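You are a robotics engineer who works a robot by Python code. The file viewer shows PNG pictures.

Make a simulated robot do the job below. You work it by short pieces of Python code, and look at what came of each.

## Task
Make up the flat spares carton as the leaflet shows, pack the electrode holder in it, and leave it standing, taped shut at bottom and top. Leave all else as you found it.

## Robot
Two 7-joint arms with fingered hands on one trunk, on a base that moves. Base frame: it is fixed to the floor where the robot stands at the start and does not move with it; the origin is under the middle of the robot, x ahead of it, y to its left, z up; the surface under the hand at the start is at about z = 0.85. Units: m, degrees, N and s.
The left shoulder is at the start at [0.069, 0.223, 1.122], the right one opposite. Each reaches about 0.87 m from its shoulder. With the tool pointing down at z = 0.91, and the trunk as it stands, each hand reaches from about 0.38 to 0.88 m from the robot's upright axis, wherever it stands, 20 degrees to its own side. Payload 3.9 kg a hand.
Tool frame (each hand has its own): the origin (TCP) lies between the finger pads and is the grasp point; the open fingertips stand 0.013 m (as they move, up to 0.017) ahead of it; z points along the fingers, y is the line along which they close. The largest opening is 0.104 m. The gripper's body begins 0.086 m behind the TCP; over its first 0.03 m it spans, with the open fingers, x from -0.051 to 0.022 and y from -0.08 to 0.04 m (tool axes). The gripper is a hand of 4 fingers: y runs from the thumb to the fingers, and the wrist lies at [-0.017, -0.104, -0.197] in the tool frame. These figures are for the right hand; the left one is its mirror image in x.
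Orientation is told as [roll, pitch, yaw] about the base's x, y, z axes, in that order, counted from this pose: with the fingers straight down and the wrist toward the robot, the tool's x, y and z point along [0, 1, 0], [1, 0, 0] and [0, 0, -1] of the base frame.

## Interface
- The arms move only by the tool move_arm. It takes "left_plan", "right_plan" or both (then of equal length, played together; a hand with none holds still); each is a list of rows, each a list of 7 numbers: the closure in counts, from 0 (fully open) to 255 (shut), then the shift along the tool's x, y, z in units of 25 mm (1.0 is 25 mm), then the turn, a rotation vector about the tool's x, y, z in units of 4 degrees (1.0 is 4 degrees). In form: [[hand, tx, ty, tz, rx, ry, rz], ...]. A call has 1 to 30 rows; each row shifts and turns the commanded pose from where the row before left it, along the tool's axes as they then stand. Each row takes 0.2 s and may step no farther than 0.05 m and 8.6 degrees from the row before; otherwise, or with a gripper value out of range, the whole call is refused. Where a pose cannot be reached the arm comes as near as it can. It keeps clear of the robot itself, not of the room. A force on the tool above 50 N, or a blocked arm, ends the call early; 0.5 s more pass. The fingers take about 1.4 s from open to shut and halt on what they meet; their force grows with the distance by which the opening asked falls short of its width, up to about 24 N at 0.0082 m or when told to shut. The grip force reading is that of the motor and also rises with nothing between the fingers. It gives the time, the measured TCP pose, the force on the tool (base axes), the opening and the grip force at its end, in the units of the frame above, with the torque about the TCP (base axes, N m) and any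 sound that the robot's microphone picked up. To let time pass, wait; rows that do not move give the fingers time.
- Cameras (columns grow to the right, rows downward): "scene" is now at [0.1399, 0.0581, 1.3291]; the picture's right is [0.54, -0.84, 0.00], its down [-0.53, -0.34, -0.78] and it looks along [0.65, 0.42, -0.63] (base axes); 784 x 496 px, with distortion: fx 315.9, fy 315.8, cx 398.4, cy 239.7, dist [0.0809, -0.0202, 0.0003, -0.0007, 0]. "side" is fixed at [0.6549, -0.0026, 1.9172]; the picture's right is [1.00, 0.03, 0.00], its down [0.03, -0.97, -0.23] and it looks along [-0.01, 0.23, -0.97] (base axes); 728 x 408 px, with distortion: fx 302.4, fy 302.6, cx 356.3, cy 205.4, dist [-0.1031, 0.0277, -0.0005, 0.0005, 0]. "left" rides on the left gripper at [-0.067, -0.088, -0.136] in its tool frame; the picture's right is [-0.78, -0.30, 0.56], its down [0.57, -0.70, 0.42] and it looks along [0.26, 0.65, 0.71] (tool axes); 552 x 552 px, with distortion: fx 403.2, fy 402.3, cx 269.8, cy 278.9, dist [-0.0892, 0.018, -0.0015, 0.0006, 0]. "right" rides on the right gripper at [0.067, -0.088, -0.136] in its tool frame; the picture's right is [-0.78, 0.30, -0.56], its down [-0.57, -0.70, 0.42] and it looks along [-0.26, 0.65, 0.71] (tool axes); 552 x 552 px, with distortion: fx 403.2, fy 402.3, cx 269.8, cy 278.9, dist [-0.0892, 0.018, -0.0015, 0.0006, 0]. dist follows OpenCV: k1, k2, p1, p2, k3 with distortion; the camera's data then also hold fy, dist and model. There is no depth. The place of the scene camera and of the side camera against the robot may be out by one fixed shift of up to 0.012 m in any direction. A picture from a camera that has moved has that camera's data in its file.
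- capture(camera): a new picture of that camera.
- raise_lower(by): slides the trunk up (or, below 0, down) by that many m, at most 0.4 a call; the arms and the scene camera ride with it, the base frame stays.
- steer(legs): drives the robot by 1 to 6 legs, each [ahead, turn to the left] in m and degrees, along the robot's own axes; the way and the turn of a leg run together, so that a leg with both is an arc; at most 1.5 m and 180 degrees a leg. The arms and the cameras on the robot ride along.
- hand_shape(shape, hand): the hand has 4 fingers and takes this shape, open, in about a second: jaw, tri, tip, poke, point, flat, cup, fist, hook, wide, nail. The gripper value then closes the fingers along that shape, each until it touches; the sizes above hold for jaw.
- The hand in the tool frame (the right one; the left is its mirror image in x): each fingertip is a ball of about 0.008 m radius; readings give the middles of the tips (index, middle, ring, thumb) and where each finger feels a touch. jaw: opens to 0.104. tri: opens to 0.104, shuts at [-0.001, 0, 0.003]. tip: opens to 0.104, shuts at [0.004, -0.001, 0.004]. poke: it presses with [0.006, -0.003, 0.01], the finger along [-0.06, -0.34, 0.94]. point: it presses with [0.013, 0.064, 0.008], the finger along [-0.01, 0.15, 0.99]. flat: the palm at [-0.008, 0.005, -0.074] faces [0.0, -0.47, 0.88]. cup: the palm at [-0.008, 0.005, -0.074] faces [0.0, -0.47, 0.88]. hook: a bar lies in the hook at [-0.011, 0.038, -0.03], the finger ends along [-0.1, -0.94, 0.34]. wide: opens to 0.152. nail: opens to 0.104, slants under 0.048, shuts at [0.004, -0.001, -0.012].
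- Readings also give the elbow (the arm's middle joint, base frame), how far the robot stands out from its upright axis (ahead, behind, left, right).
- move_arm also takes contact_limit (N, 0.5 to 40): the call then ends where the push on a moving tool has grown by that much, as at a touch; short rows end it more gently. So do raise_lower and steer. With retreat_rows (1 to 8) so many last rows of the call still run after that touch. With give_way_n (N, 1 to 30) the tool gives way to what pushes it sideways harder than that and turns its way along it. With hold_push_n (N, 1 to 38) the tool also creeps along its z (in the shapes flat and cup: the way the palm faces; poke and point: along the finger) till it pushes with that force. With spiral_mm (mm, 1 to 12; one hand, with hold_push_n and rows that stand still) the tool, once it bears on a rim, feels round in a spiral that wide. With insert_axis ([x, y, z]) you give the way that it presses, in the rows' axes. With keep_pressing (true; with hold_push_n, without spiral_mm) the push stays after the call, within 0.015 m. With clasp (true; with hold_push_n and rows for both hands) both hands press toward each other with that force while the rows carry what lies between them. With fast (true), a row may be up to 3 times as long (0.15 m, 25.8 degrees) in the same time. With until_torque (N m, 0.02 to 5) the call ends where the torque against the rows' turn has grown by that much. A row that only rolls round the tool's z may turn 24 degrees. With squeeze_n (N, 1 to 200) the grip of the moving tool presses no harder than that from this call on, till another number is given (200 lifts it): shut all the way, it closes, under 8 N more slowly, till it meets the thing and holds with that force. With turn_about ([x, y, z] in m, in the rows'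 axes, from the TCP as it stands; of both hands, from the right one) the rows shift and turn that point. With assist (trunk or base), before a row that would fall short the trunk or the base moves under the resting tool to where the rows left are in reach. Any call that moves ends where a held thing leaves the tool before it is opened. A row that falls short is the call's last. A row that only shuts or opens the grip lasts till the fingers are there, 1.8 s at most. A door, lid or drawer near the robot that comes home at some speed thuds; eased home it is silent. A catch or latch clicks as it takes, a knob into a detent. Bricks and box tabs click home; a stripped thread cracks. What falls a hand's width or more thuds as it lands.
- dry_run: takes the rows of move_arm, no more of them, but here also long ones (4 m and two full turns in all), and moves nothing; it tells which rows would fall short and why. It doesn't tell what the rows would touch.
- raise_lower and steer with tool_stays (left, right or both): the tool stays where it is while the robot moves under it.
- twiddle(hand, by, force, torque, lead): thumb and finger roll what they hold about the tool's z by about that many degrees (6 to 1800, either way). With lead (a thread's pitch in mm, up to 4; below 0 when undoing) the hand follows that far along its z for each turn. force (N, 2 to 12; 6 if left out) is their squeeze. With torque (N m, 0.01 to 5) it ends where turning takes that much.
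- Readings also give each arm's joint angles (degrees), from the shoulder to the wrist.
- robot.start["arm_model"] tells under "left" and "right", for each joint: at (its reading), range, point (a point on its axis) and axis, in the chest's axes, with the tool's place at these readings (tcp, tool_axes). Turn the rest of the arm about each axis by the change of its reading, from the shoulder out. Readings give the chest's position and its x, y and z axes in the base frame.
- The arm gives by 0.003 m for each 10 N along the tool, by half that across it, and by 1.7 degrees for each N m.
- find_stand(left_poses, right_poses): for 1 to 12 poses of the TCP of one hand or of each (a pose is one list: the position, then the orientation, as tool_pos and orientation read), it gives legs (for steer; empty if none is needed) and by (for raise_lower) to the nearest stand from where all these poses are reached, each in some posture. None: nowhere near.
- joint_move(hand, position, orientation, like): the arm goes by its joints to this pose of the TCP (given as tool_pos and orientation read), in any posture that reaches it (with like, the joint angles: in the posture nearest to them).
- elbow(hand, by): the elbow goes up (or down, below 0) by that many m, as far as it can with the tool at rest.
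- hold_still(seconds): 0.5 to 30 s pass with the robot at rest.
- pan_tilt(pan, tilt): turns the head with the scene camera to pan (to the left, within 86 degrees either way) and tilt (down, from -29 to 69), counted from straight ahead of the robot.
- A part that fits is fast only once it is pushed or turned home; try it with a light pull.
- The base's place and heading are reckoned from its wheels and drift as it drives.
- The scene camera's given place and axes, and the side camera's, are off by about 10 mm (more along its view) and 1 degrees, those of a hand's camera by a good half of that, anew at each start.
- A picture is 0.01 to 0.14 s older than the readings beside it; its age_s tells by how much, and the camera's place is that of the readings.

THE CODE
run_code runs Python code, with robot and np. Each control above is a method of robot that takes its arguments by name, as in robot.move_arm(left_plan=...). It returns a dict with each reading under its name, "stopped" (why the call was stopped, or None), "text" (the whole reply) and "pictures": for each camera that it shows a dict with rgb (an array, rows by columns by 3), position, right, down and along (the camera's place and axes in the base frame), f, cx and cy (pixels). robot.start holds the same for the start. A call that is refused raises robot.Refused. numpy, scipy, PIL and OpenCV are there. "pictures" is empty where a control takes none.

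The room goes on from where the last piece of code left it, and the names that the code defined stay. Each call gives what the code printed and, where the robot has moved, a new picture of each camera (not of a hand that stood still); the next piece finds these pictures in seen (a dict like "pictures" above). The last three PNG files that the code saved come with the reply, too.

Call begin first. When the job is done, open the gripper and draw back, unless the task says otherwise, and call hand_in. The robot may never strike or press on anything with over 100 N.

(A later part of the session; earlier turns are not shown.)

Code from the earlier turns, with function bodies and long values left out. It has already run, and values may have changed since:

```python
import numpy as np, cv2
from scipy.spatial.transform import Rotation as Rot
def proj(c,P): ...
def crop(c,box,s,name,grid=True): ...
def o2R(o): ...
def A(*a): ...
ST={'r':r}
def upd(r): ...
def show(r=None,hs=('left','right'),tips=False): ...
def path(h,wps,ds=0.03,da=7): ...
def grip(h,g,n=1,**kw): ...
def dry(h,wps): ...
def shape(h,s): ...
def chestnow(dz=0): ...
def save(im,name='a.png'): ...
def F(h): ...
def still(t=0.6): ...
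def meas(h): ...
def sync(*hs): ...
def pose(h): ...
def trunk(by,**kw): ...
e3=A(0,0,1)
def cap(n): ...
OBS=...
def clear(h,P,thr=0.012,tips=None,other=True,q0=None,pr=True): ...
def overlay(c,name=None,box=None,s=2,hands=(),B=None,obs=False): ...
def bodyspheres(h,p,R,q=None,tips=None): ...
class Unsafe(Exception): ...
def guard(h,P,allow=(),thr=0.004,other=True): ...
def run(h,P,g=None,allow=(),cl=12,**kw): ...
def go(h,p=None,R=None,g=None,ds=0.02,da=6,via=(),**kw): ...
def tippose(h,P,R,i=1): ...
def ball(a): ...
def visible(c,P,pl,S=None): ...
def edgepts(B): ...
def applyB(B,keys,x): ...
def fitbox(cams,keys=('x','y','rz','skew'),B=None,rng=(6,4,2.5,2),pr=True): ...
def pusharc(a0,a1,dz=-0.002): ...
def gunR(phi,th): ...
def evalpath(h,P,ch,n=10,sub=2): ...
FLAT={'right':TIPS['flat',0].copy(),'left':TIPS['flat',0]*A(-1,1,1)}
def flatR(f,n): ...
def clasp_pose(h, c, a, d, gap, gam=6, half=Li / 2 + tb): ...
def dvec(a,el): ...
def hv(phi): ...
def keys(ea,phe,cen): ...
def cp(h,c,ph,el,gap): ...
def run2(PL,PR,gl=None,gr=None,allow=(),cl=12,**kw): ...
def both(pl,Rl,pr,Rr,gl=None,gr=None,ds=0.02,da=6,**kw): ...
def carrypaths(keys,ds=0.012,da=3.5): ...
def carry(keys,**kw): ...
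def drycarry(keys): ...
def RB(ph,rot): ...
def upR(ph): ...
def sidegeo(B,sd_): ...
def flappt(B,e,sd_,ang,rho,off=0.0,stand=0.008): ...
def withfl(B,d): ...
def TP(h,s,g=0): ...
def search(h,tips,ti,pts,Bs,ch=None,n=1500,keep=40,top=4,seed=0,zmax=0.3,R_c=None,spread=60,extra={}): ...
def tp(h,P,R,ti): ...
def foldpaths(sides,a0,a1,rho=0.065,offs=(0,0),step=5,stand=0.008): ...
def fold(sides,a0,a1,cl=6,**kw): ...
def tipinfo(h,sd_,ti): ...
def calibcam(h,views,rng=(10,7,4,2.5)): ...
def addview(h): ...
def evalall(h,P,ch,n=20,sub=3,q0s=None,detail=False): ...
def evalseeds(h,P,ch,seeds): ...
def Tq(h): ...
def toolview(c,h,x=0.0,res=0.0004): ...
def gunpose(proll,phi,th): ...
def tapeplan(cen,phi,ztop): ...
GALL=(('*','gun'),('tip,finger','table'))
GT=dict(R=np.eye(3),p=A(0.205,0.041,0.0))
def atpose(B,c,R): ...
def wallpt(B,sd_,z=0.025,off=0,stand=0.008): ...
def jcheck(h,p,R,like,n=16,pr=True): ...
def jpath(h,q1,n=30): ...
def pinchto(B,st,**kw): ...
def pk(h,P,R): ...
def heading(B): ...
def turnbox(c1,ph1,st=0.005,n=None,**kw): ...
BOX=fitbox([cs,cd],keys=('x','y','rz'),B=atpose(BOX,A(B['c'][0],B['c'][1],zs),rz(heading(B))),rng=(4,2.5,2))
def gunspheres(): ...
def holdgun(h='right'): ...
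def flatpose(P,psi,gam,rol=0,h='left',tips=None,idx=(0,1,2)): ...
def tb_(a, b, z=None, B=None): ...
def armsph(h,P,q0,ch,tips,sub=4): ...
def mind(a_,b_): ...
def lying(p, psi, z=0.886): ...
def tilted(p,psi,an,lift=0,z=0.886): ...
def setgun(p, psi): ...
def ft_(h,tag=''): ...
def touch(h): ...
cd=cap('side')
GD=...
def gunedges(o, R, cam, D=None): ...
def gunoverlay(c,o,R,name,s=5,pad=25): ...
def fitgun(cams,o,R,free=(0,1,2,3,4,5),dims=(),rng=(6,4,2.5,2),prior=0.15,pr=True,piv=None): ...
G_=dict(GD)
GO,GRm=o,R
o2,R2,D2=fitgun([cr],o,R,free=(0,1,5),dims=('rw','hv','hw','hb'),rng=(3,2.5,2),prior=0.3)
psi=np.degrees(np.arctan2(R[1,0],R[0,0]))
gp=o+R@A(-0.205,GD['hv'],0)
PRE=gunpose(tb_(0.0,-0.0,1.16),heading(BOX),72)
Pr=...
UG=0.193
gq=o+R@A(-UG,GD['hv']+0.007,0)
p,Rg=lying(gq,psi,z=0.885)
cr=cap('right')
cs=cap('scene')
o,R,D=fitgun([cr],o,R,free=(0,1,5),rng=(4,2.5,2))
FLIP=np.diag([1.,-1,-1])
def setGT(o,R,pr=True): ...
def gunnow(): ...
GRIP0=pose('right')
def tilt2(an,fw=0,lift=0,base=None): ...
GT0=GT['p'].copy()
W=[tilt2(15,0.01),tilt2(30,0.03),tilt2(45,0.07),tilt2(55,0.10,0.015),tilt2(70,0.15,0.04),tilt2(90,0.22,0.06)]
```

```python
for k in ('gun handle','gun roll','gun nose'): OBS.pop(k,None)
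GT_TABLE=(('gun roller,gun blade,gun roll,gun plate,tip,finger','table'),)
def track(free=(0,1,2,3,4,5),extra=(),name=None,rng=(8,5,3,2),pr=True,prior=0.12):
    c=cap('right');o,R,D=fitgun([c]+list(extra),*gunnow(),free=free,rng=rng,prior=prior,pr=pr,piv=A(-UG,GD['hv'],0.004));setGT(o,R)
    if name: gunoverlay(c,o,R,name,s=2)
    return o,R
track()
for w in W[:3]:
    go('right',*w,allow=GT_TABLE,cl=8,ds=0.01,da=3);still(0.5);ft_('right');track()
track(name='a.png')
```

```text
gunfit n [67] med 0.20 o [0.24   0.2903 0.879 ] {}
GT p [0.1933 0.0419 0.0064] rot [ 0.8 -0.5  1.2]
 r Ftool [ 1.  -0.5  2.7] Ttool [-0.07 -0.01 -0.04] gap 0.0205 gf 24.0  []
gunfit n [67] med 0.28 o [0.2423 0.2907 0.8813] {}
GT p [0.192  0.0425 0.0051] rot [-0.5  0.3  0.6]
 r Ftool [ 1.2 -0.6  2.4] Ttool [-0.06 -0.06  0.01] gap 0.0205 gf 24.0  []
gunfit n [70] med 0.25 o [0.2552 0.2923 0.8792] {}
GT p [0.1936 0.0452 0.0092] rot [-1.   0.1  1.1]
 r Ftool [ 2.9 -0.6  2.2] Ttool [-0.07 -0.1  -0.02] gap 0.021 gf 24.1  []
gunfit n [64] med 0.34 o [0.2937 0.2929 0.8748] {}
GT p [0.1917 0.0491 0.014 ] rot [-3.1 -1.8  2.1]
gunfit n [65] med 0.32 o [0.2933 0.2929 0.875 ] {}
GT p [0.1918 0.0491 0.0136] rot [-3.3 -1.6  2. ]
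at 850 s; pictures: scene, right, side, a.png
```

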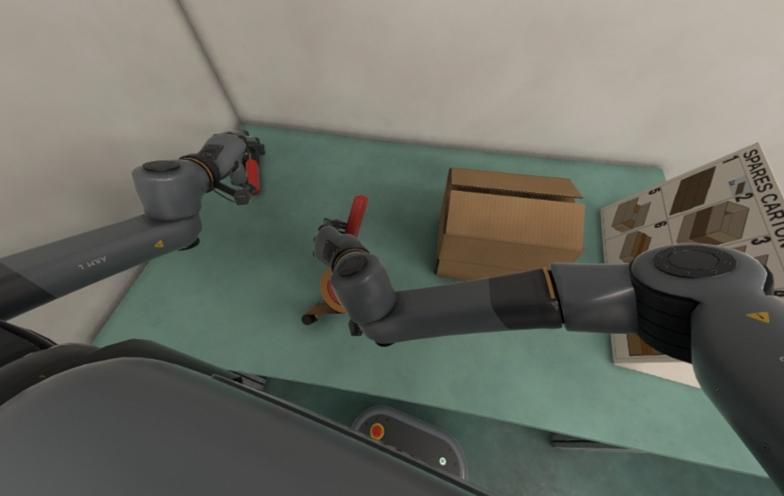

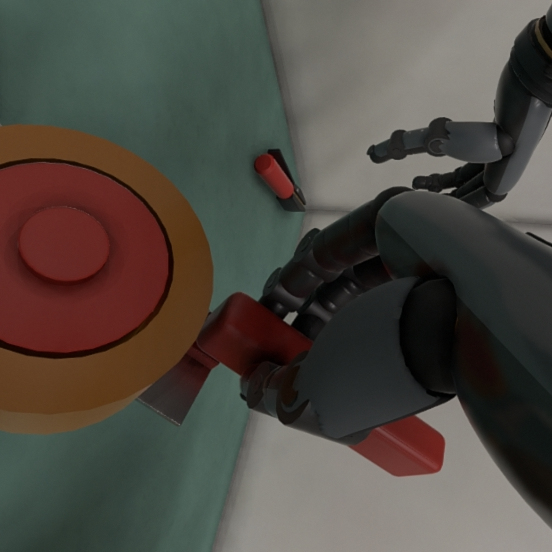

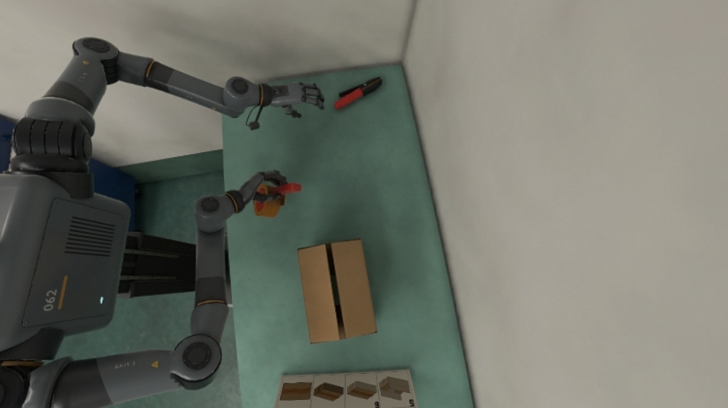

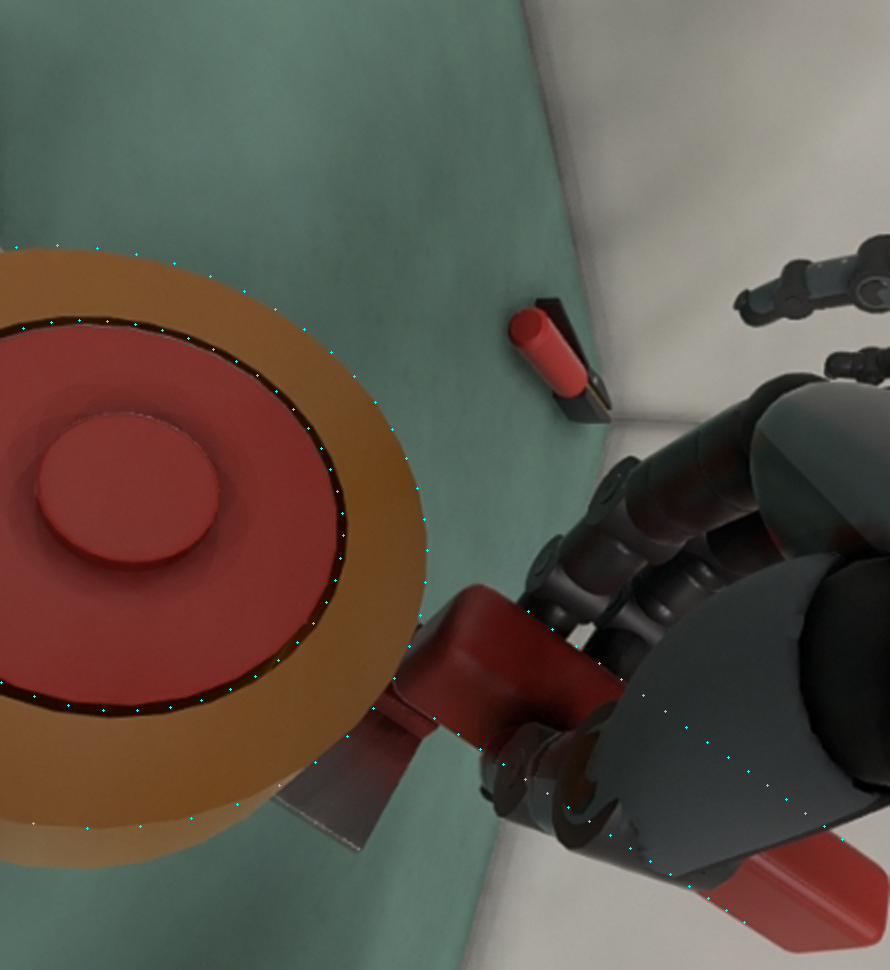

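```python
for w in (tilt2(57,0.105,0.002),tilt2(68,0.14,0.008),tilt2(80,0.18,0.025),tilt2(90,0.21,0.04)):
    go('right',*w,allow=GT_TABLE,cl=8,ds=0.01,da=3);still(0.5);ft_('right');track()
cs=cap('scene');o,R=track(extra=[cs],name='a.png');gunoverlay(cs,o,R,'b.png',s=5);print(ST['r']['right_fingertips'],touch('right'));show(hs=('right',))
```

```text
r Ftool [3.3 0.2 2.1] Ttool [-0.01 -0.12  0.01] gap 0.021 gf 24.3  []
gunfit n [62] med 0.34 o [0.3294 0.2921 0.8715] {}
GT p [0.1909 0.0484 0.0208] rot [-3.3 -3.9  1.7]
 r Ftool [ 4.  -0.2  1.8] Ttool [-0.01 -0.06  0.01] gap 0.0209 gf 23.5  []
gunfit n [64] med 0.33 o [0.3595 0.2858 0.8762] {}
GT p [0.1919 0.044  0.0199] rot [-1.9 -2.6  0.7]
 r Ftool [3.8 0.1 0.8] Ttool [0.01 0.02 0.04] gap 0.0205 gf 23.5  []
gunfit n [64] med 0.30 o [0.3907 0.2843 0.8924] {}
GT p [0.1913 0.0452 0.0136] rot [-0.9 -1.8  1.6]
 r Ftool [ 4.5 -0.6 -0.3] Ttool [-0.02  0.04  0.05] gap 0.0208 gf 24.0  []
gunfit n [68] med 0.26 o [0.4168 0.2853 0.9055] {}
GT p [0.1903 0.0464 0.0128] rot [-0.  -1.5  2.2]
gunfit n [65, 77] med 0.49 o [0.4186 0.2831 0.9055] {}
GT p [0.1903 0.0443 0.0147] rot [ 1.2 -2.9  1.9]
[[0.0084, 0.0259, 0.0032], [-0.0104, 0.0267, 0.0018], [-0.0324, 0.0245, -0.0002], [-0.0002, -0.0073, 0.0013]] ['right_touch: [[0.0093, 0.0213, 0.0039], [-0.0107, 0.0206, 0.0032], [-0.031, 0.0188, 0.0016], [0.0002, -0.0022, 0.0019]]']
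t 857.2 stopped: None
  right [0.402, 0.2399, 1.0959] [-89.9, 0.1, 87.0] F [-0.8, -0.1, -4.6] T [0.05, 0.04, 0.02] gap 0.0208 gf 24.0 jaw q [65.4, -1.8, -115.8, 86.0, -34.7, -84.5, 33.3]
   > left_mean force: [0.16, 0.23, 0.14]
   > right_mean force: [-0.36, -0.61, -4.52]
   > right_touch: [[0.0093, 0.0213, 0.0039], [-0.0107, 0.0206, 0.0032], [-0.031, 0.0188, 0.0016], [0.0002, -0.0022, 0.0019]]
   > stops so far: 1, the hardest at 53 N
at 857 s; pictures: scene, right, side, a.png, b.png
```

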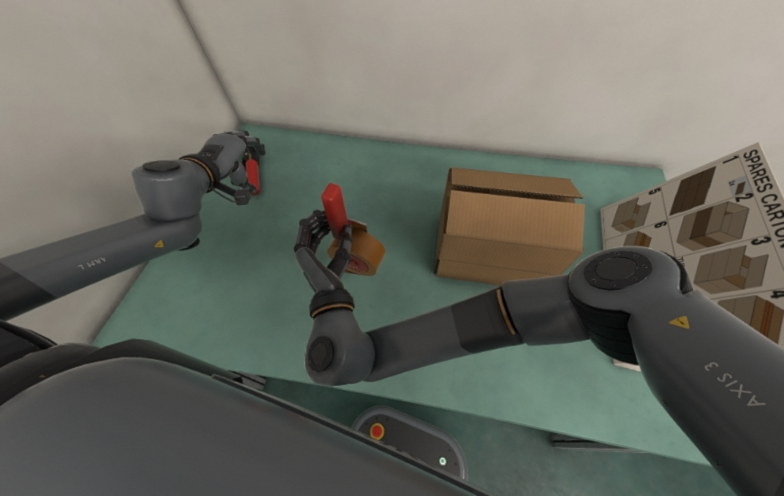

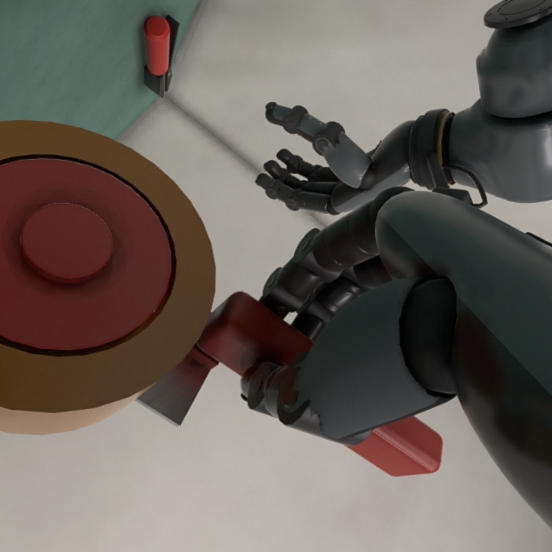

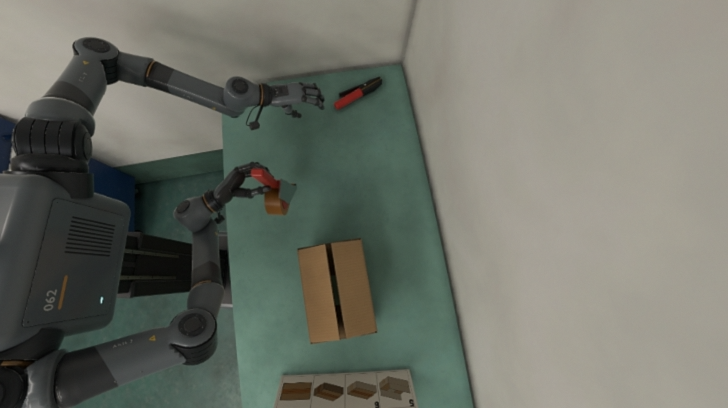

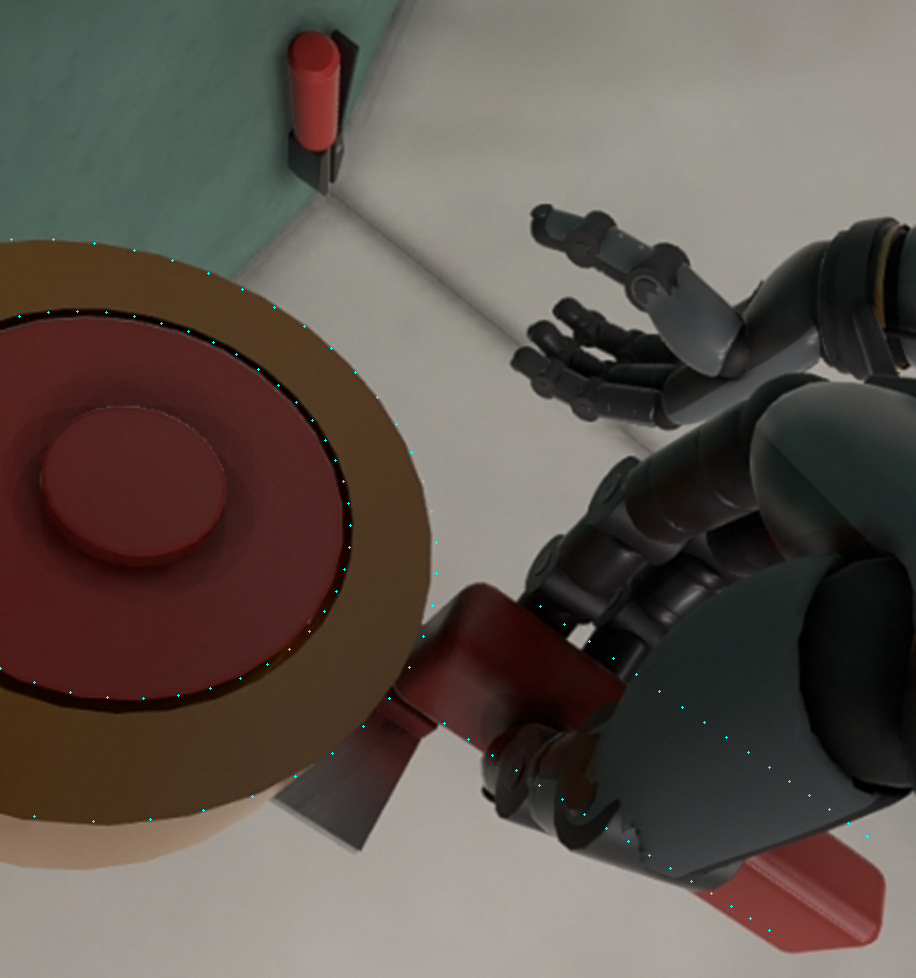

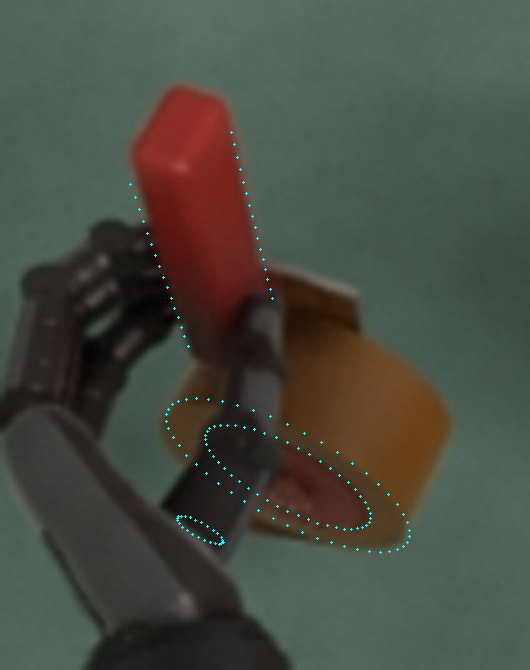

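```python
track()
PHI=heading(BOX)
go('right',*gunpose(A(0.56,0.20,0.93),PHI,80),cl=None,ds=0.012,da=3);still(0.5);ft_('right');track()
trunk(1.46-chestnow()[0][2]);shape('left','flat')
show()
pl=flatpose(A(0.47,0.27,0.965),-25,12)
W=[(A(0.42,0.42,1.06),pl[1]),pl]
print(dry('left',W));clear('left',path('left',W,0.02,6),thr=0.03)
```

```text
gunfit n [67] med 0.36 o [0.4153 0.2857 0.9051] {}
GT p [0.1907 0.0467 0.0112] rot [-1.1 -0.7  1.9]
 r Ftool [ 4.2  0.6 -0.3] Ttool [-0.    0.01  0.09] gap 0.0209 gf 24.4  []
gunfit n [71] med 0.28 o [0.5577 0.2061 0.9278] {}
GT p [0.1919 0.0528 0.0088] rot [-0.7 -0.1  3.4]
t 863.8 stopped: None
  left [0.5011, 0.4994, 1.1207] [-0.1, -24.9, 15.3] F [-0.4, -0.1, 0.1] T [0.01, 0.0, 0.02] gap 0.0958 gf 0.1 flat q [-29.7, 69.6, -5.5, 106.4, -19.0, -22.3, 92.9]
  right [0.5526, 0.1932, 1.1856] [-89.7, 12.0, 100.3] F [0.3, 0.4, -4.0] T [0.07, 0.02, 0.01] gap 0.0204 gf 23.7 jaw q [82.6, 19.9, -116.1, 88.8, -38.6, -52.0, 41.9]
   > right_touch: [[0.0097, 0.0215, 0.0039], [-0.0113, 0.0192, 0.0033], [-0.031, 0.0177, -0.0001], [0.0003, -0.0033, 0.0012]]
   > stops so far: 1, the hardest at 53 N
every row is in reach
left fingertips at the last pose, as now bent (base frame): [[0.452, 0.249, 0.968], [0.476, 0.267, 0.969], [0.477, 0.296, 0.97], [0.399, 0.238, 0.98]]
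clear left n 17 margin 29 err 0.000 q [-27.  49. -25.  96. -33.   6.  63.] {}
at 864 s; pictures: scene, right, left, side
```

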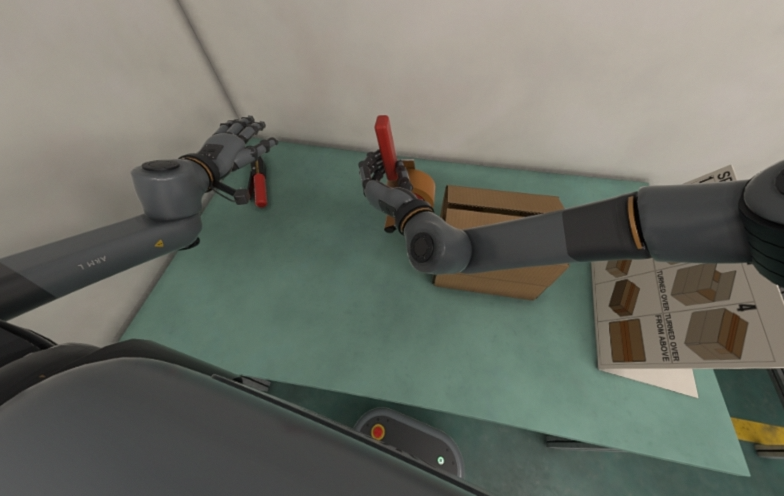

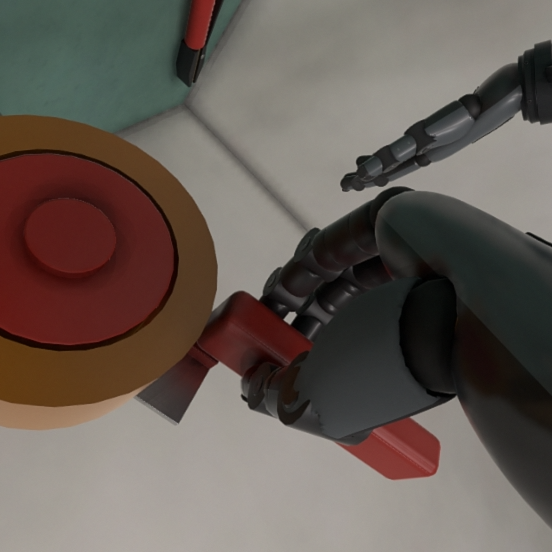

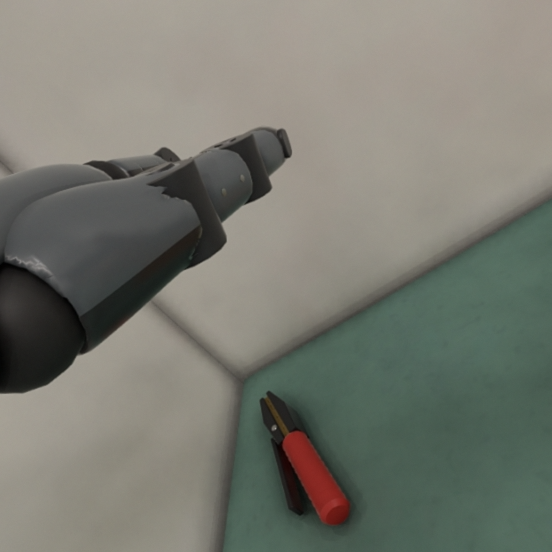

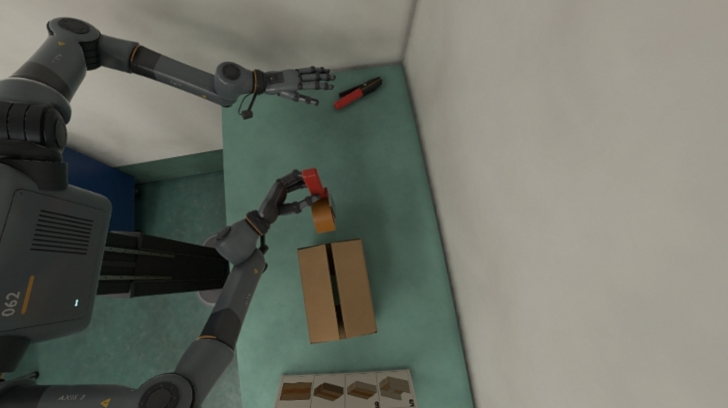

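```python
go('left',*W[1],via=W[:1],cl=None);still(0.5)
cl_=cap('left');o,R=track(extra=[cl_]);gunoverlay(cl_,o,R,'a.png',s=2)
uv=proj(cl_,o)[0].astype(int);crop(cl_,(max(0,uv[0]-90),max(0,uv[1]-140),min(552,uv[0]+110),min(552,uv[1]+60)),5,'b.png')
```

```text
gunfit n [69, 21] med 0.38 o [0.5587 0.2074 0.988 ] {}
GT p [0.1907 0.0538 0.0097] rot [-2.2 -1.2  4. ]
at 868 s; pictures: scene, left, side, a.png, b.png
```

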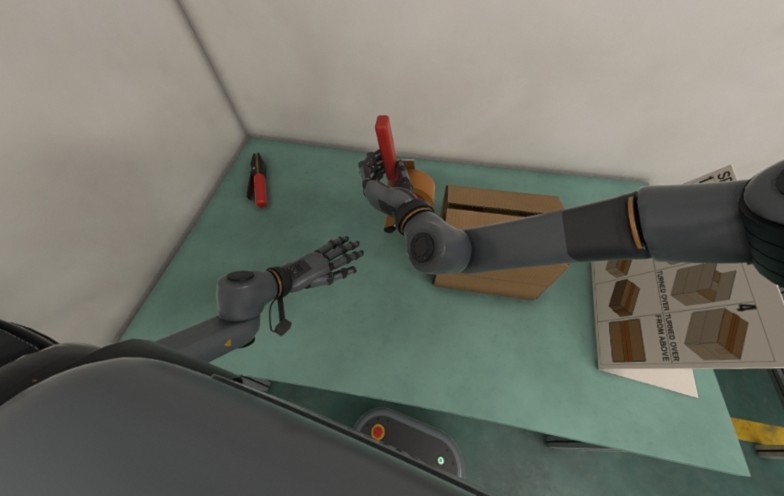

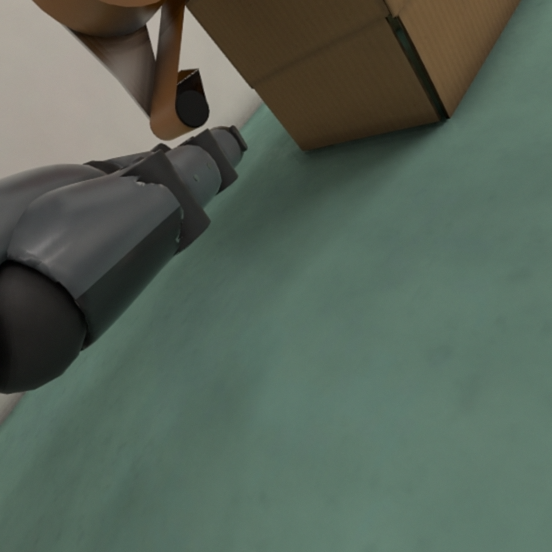

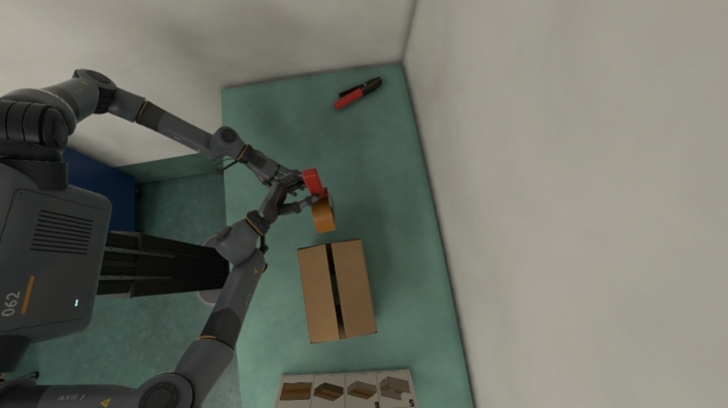

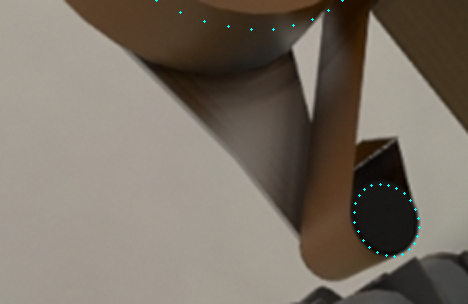

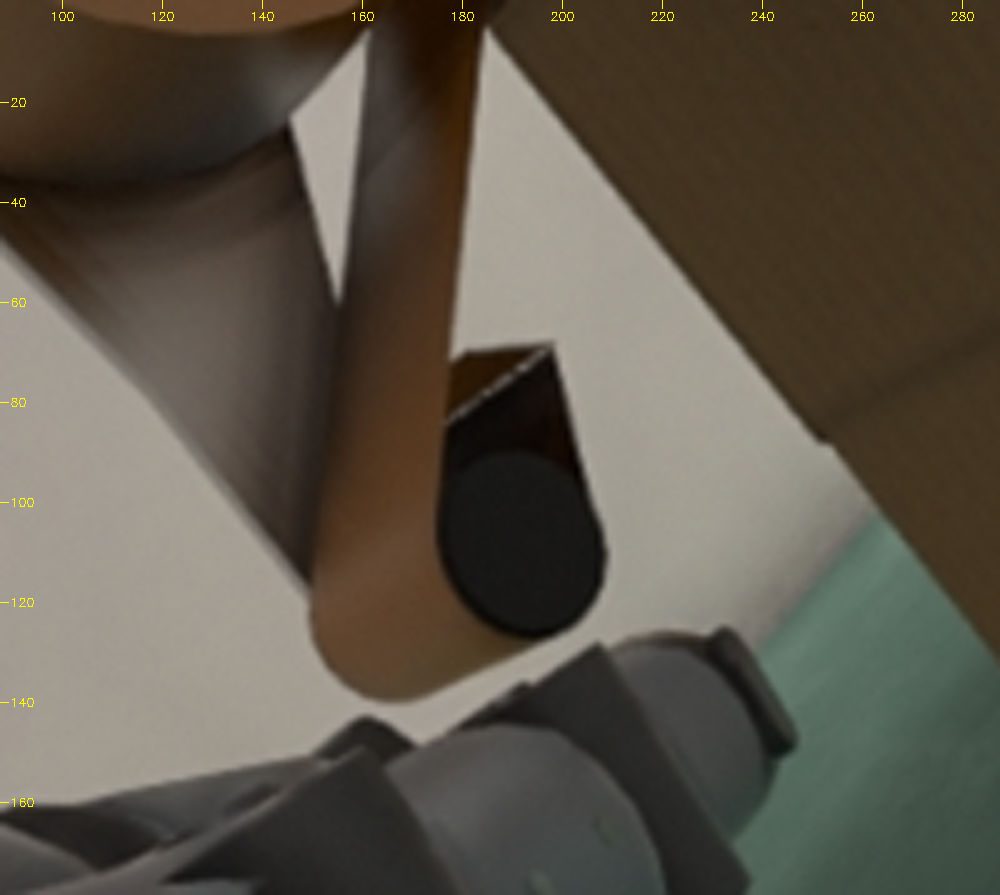

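```python
CAMP={'left':A(-0.067,-0.088,-0.136),'right':A(0.067,-0.088,-0.136)}
R_=flatpose(A(0,0,0),-6,-14)[1];cp_=o+R[:,2]*0.27+A(0,0,0.012);pl=(cp_-R_@CAMP['left'],R_)
print(np.round(pl[0],3),np.round(R_@A(0.26,0.65,0.71),2),dry('left',[pl]));w=clear('left',path('left',[pl],0.02,6),thr=0.03)
if all(v[0]>0.012 for v in w.values()):
    go('left',*pl,cl=6);still(0.5)
    cl_=cap('left');o,R=track(extra=[cl_]);gunoverlay(cl_,o,R,'a.png',s=2)
    def gunview(c,o,R,w,name,ur=(-0.09,0.03),vr=(-0.03,0.09),res=0.00012):
        us=np.arange(ur[1],ur[0],-res);vs=np.arange(vr[0],vr[1],res);V_,U_=np.meshgrid(vs,us[::-1])
        uv=proj(c,o+np.c_[U_.ravel(),V_.ravel(),np.full(U_.size,w)]@R.T).astype(np.float32).reshape(*U_.shape,2)
        im=cv2.remap(c['rgb'],uv[...,0],uv[...,1],cv2.INTER_CUBIC);im=(255*(im/255.)**0.6).astype(np.uint8)
        for v in np.arange(vr[0],vr[1],0.01): i=int((v-vr[0])/res);cv2.line(im,(i,0),(i,10),(255,255,0),1);cv2.putText(im,'%d'%round(v*1000),(i-8,24),0,.4,(255,255,0),1)
        for u in np.arange(ur[0],ur[1],0.01): i=int((u-ur[0])/res);cv2.line(im,(0,i),(10,i),(255,255,0),1);cv2.putText(im,'%d'%round(u*1000),(12,i+4),0,.4,(255,255,0),1)
        save(im,name)
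    gunview(cl_,o,R,0.026,'b.png')
```

```text
[0.458 0.199 0.956] [ 0.98  0.16 -0.09] every row is in reach
left fingertips at the last pose, as now bent (base frame): [[0.511, 0.177, 1.035], [0.524, 0.203, 1.038], [0.518, 0.232, 1.037], [0.464, 0.157, 1.026]]
clear left n 7 margin 14 err 0.000 q [-30.  -9.  -6.  89. -37.  20.  24.] {('tip', 'other arm'): (0.02, 6)}
gunfit n [70, 78] med 0.37 o [0.5596 0.2079 0.9887] {}
GT p [0.19   0.0536 0.0109] rot [ 0.3 -2.3  4.7]
at 876 s; pictures: scene, left, side, a.png, b.png
```

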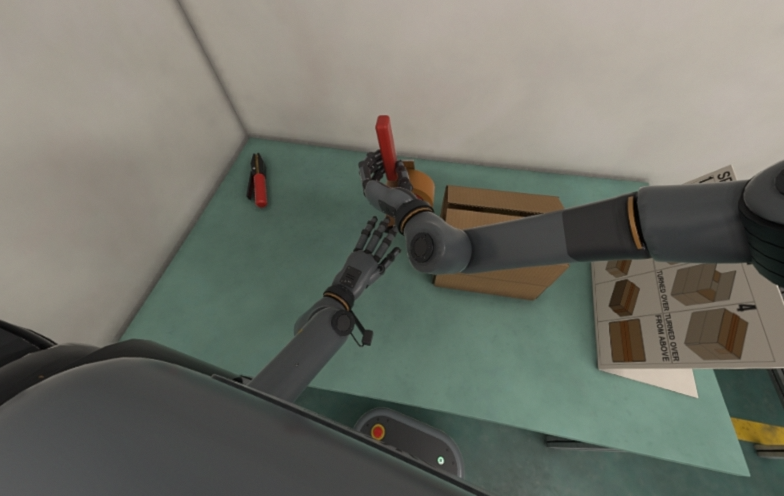

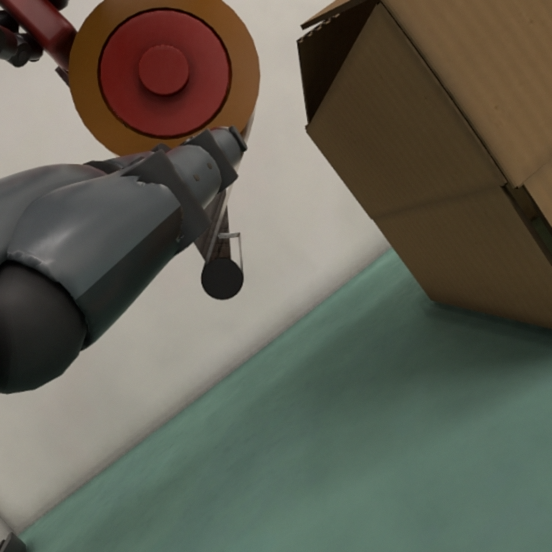

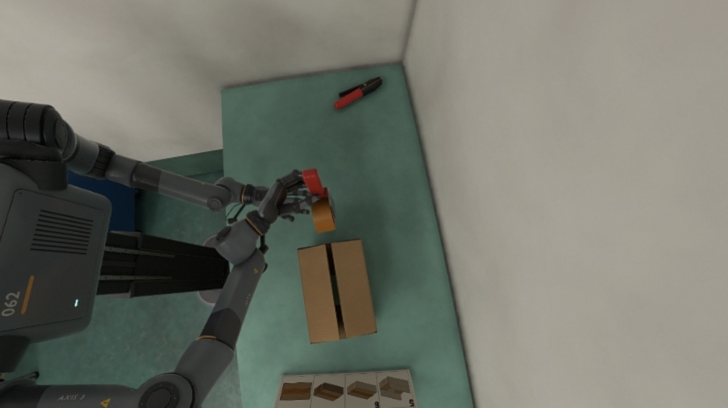

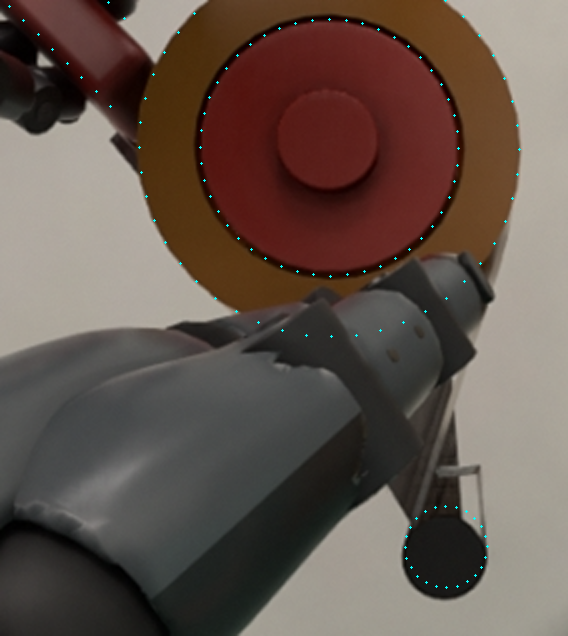

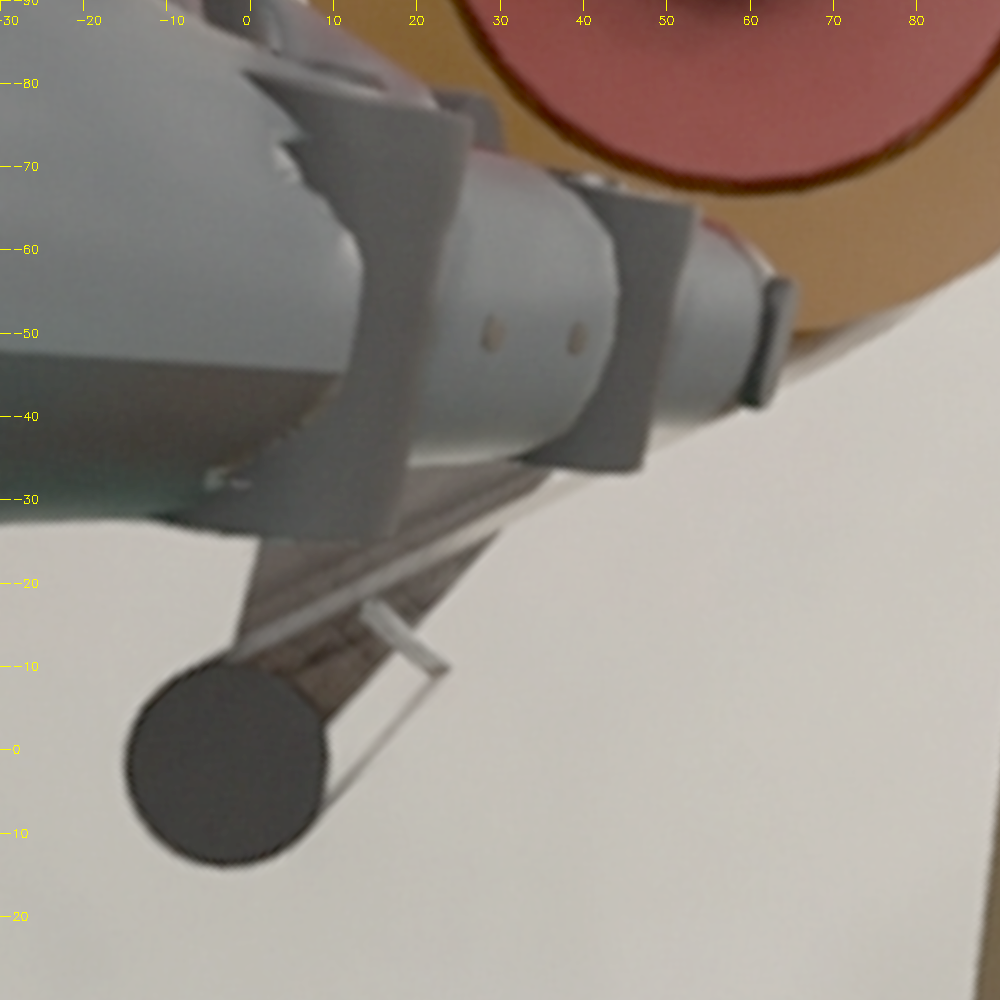

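```python
GD.update(ru=-0.1064,rv=0.0618,hv=0.0368,h0=-0.1685,h1=-0.2915)
GT['p']=GT['p']+GT['R']@A(0.0015,0.0028,0)
go('left',pose('left')[0]-R[:,2]*-0.05,cl=None,allow=(('*','other'),));still(0.5)
def gunstate(o,R):
    x=R[:,0];t=hv(PHI);return np.degrees(np.arctan2(-x[2],-x@t)),np.degrees(np.arcsin(R[2,2])),np.degrees(np.arcsin(R[:,2]@t))
cl_=cap('left');o,R=track(extra=[cl_]);print(np.round(gunstate(o,R),1))
GTN={k:v.copy() for k,v in GT.items()}
def gp0(pr,th,phi=None,G_=None):
    G_=G_ or GTN;Rg=gunR(PHI if phi is None else phi,th);R=Rg@G_['R'].T;return np.array(pr)-R@G_['p'],R
for th in (65,50,38,60,80):
    go('right',*gp0(A(0.56,0.20,0.99),th),cl=None,ds=0.012,da=3);still(1.0);ft_('right',th)
    cl_=cap('left');o,R=track(extra=[cl_],pr=False,rng=(12,8,5,3,2));print('   ',np.round(gunstate(o,R),1),np.round(o,4),ST['r']['right_fingertips'])
    if GT['p'][1]>0.10: break
```

```text
gunfit n [69, 81] med 0.34 o [0.5576 0.2102 0.9865] {}
GT p [0.1917 0.0566 0.0095] rot [-0.2 -1.5  4.4]
[82.5 -1.1  0.6]
65 r Ftool [3.5 1.7 0.1] Ttool [-0.01  0.01  0.19] gap 0.0215 gf 23.8  []
GT p [0.189  0.0634 0.009 ] rot [-1.  -1.3  6.3]
    [67.2  0.9 -1.1] [0.5566 0.2072 0.9884] [[0.0093, 0.0269, 0.0028], [-0.011, 0.0252, 0.0016], [-0.032, 0.0235, 0.0001], [0.0001, -0.007, 0.0024]]
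50 r Ftool [3.1 3.1 0. ] Ttool [-0.    0.02  0.25] gap 0.0215 gf 24.6  []
GT p [0.188  0.0655 0.011 ] rot [-0.3 -1.7  7.6]
    [53.2  0.2 -0.4] [0.5582 0.2091 0.9858] [[0.0093, 0.0269, 0.0028], [-0.011, 0.0252, 0.0016], [-0.0312, 0.0233, -0.0003], [0.0001, -0.007, 0.0024]]
38 r Ftool [ 1.9  3.2 -0. ] Ttool [-0.06  0.02  0.28] gap 0.0214 gf 23.7  []
GT p [0.1883 0.0688 0.0086] rot [-0.5 -1.3  8.1]
    [41.9  0.5 -0.1] [0.556  0.2096 0.9814] [[0.0093, 0.0269, 0.0028], [-0.011, 0.0252, 0.0016], [-0.0303, 0.0224, -0.0013], [0.0001, -0.007, 0.0024]]
60 r Ftool [3.6 2.3 0.2] Ttool [-0.01  0.01  0.17] gap 0.0214 gf 24.0  []
GT p [0.1894 0.067  0.0044] rot [-1.  -0.7  7. ]
    [62.5  1.2 -0.3] [0.5529 0.2075 0.9875] [[0.0093, 0.0269, 0.0028], [-0.011, 0.0252, 0.0016], [-0.0313, 0.023, -0.0003], [0.0001, -0.007, 0.0024]]
80 r Ftool [4.1 0.8 0.1] Ttool [0.01 0.   0.11] gap 0.0218 gf 24.1  []
GT p [0.1896 0.0603 0.0076] rot [-0.4 -0.9  5.6]
    [81.3  0.7 -0.3] [0.5571 0.204  0.9912] [[0.0084, 0.0259, 0.0028], [-0.0113, 0.026, 0.0025], [-0.032, 0.0241, -0.0008], [0.0001, -0.0076, 0.0028]]
at 894 s; pictures: scene, right, left, side
```

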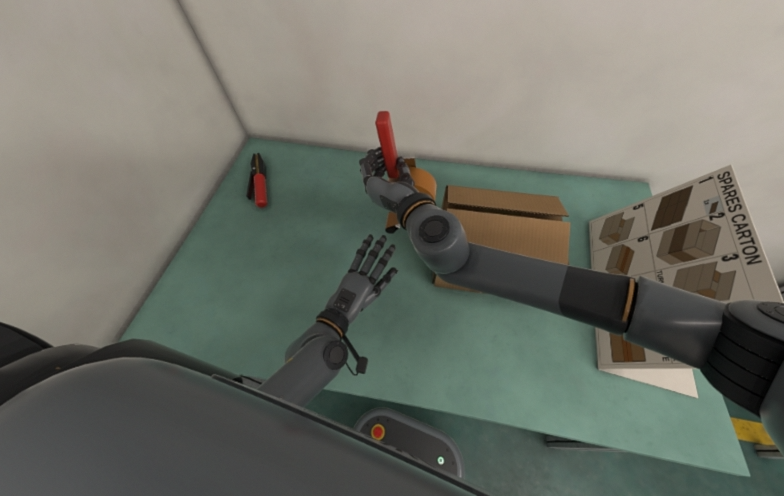

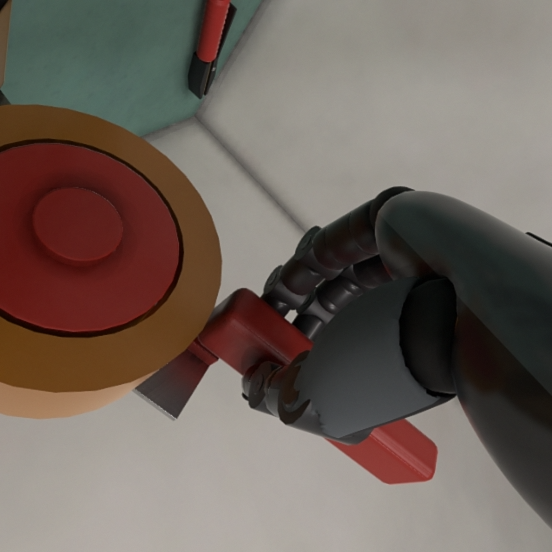

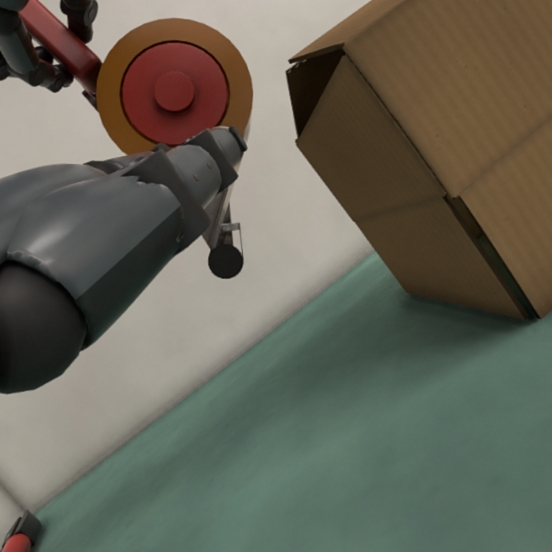

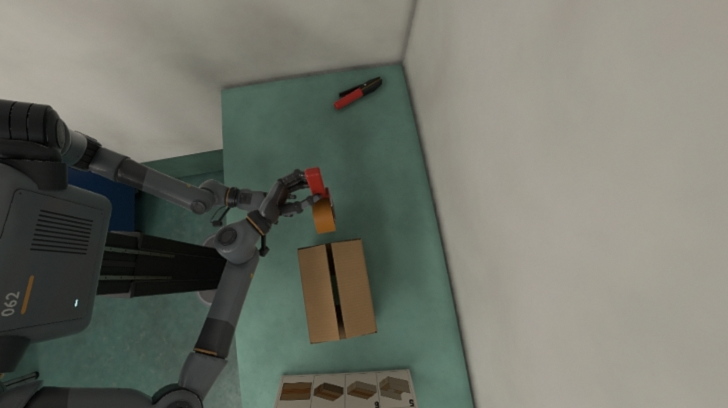

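```python
t_=hv(PHI);o,R=gunnow();rcen=o+R@A(GD['ru'],GD['rv'],0.010)
Rl=flatpose(A(0,0,0),0,-14)[1]
def lt(P,ti=0): return np.array(P)-Rl@FLAT['left'][ti],Rl
P0=rcen+t_*(GD['rr']+0.008+0.012)-e3*0.01
W=[lt(P0+R[:,2]*0.06),lt(P0)]
print(dry('left',W));w=clear('left',path('left',W,0.02,6),thr=0.02)
go('left',*W[1],via=W[:1],cl=4,allow=(('tip,finger','other'),));still(0.5)
for d in (0.012,0.018,0.024,0.030):
    go('left',*lt(P0-t_*d),cl=None,ds=0.003,allow=(('*','other'),));still(1.0);ft_('right',d);print('   left F',np.round(F('left'),1),touch('left'))
    o,R=track(pr=False,rng=(12,8,5,3,2));print('   ',np.round(gunstate(o,R),1),ST['r']['right_fingertips'])
    if abs(Tq('right')@meas('right')[1][:,2])>0.6 or GT['p'][1]<0.01: break
```

```text
every row is in reach
left fingertips at the last pose, as now bent (base frame): [[0.543, 0.231, 1.094], [0.554, 0.258, 1.097], [0.545, 0.286, 1.096], [0.499, 0.207, 1.085]]
clear left n 7 margin 17 err 0.000 q [-30.  -6.  -4. 114.  45. -10. -51.] {('tip', 'other arm'): (0.013, 6), ('finger', 'other arm'): (0.019, 6)}
0.012 r Ftool [ 3.8  0.8 -0. ] Ttool [-0.02 -0.02  0.08] gap 0.0218 gf 23.8  []
   left F [0.1 0.1 0. ] []
GT p [0.1912 0.0629 0.0027] rot [-1.4  1.8  5.3]
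    [80.8  3.6 -0.8] [[0.009, 0.0266, 0.0027], [-0.0114, 0.0247, 0.0021], [-0.0323, 0.0238, 0.0016], [0.0001, -0.0076, 0.0028]]
0.018 r Ftool [ 4.  -0.8  0.1] Ttool [-0.01  0.05 -0.05] gap 0.0212 gf 24.4  []
   left F [-0.2  1.7 -0.5] ['left_touch: [[-0.0219, 0.1026, -0.0237], -, -, -]']
GT p [0.1928 0.0515 0.0036] rot [-1.3  1.8  2.3]
    [77.6  3.6 -0.7] [[0.0093, 0.026, 0.0034], [-0.0114, 0.0247, 0.0021], [-0.0319, 0.0236, -0.0019], [-0.0011, -0.0073, 0.0018]]
0.024 r Ftool [ 4.4 -1.3 -0.2] Ttool [ 0.02  0.02 -0.08] gap 0.0204 gf 23.8  []
   left F [-0.5  2.8 -0.7] ['left_touch: [[-0.0226, 0.1021, -0.0223], -, -, -]']
GT p [0.1954 0.042  0.0024] rot [-0.9  2.2 -0.4]
    [74.8  4.1  0.2] [[0.0089, 0.025, 0.0029], [-0.0108, 0.0251, 0.0028], [-0.0321, 0.0254, 0.0], [-0.0013, -0.0081, 0.003]]
0.03 r Ftool [ 3.5 -2.8  0.2] Ttool [ 0.03  0.   -0.23] gap 0.0201 gf 24.6  []
   left F [-0.9  4.3 -1.6] ['left_touch: [[-0.022, 0.1052, -0.023], -, -, -]']
GT p [0.1975 0.0335 0.0021] rot [-1.6  2.3 -3. ]
    [71.9  4.1 -0.4] [[0.0092, 0.0242, 0.0032], [-0.0108, 0.0251, 0.0028], [-0.0321, 0.0255, 0.0001], [-0.0013, -0.0081, 0.003]]
at 908 s; pictures: scene, left, side
```

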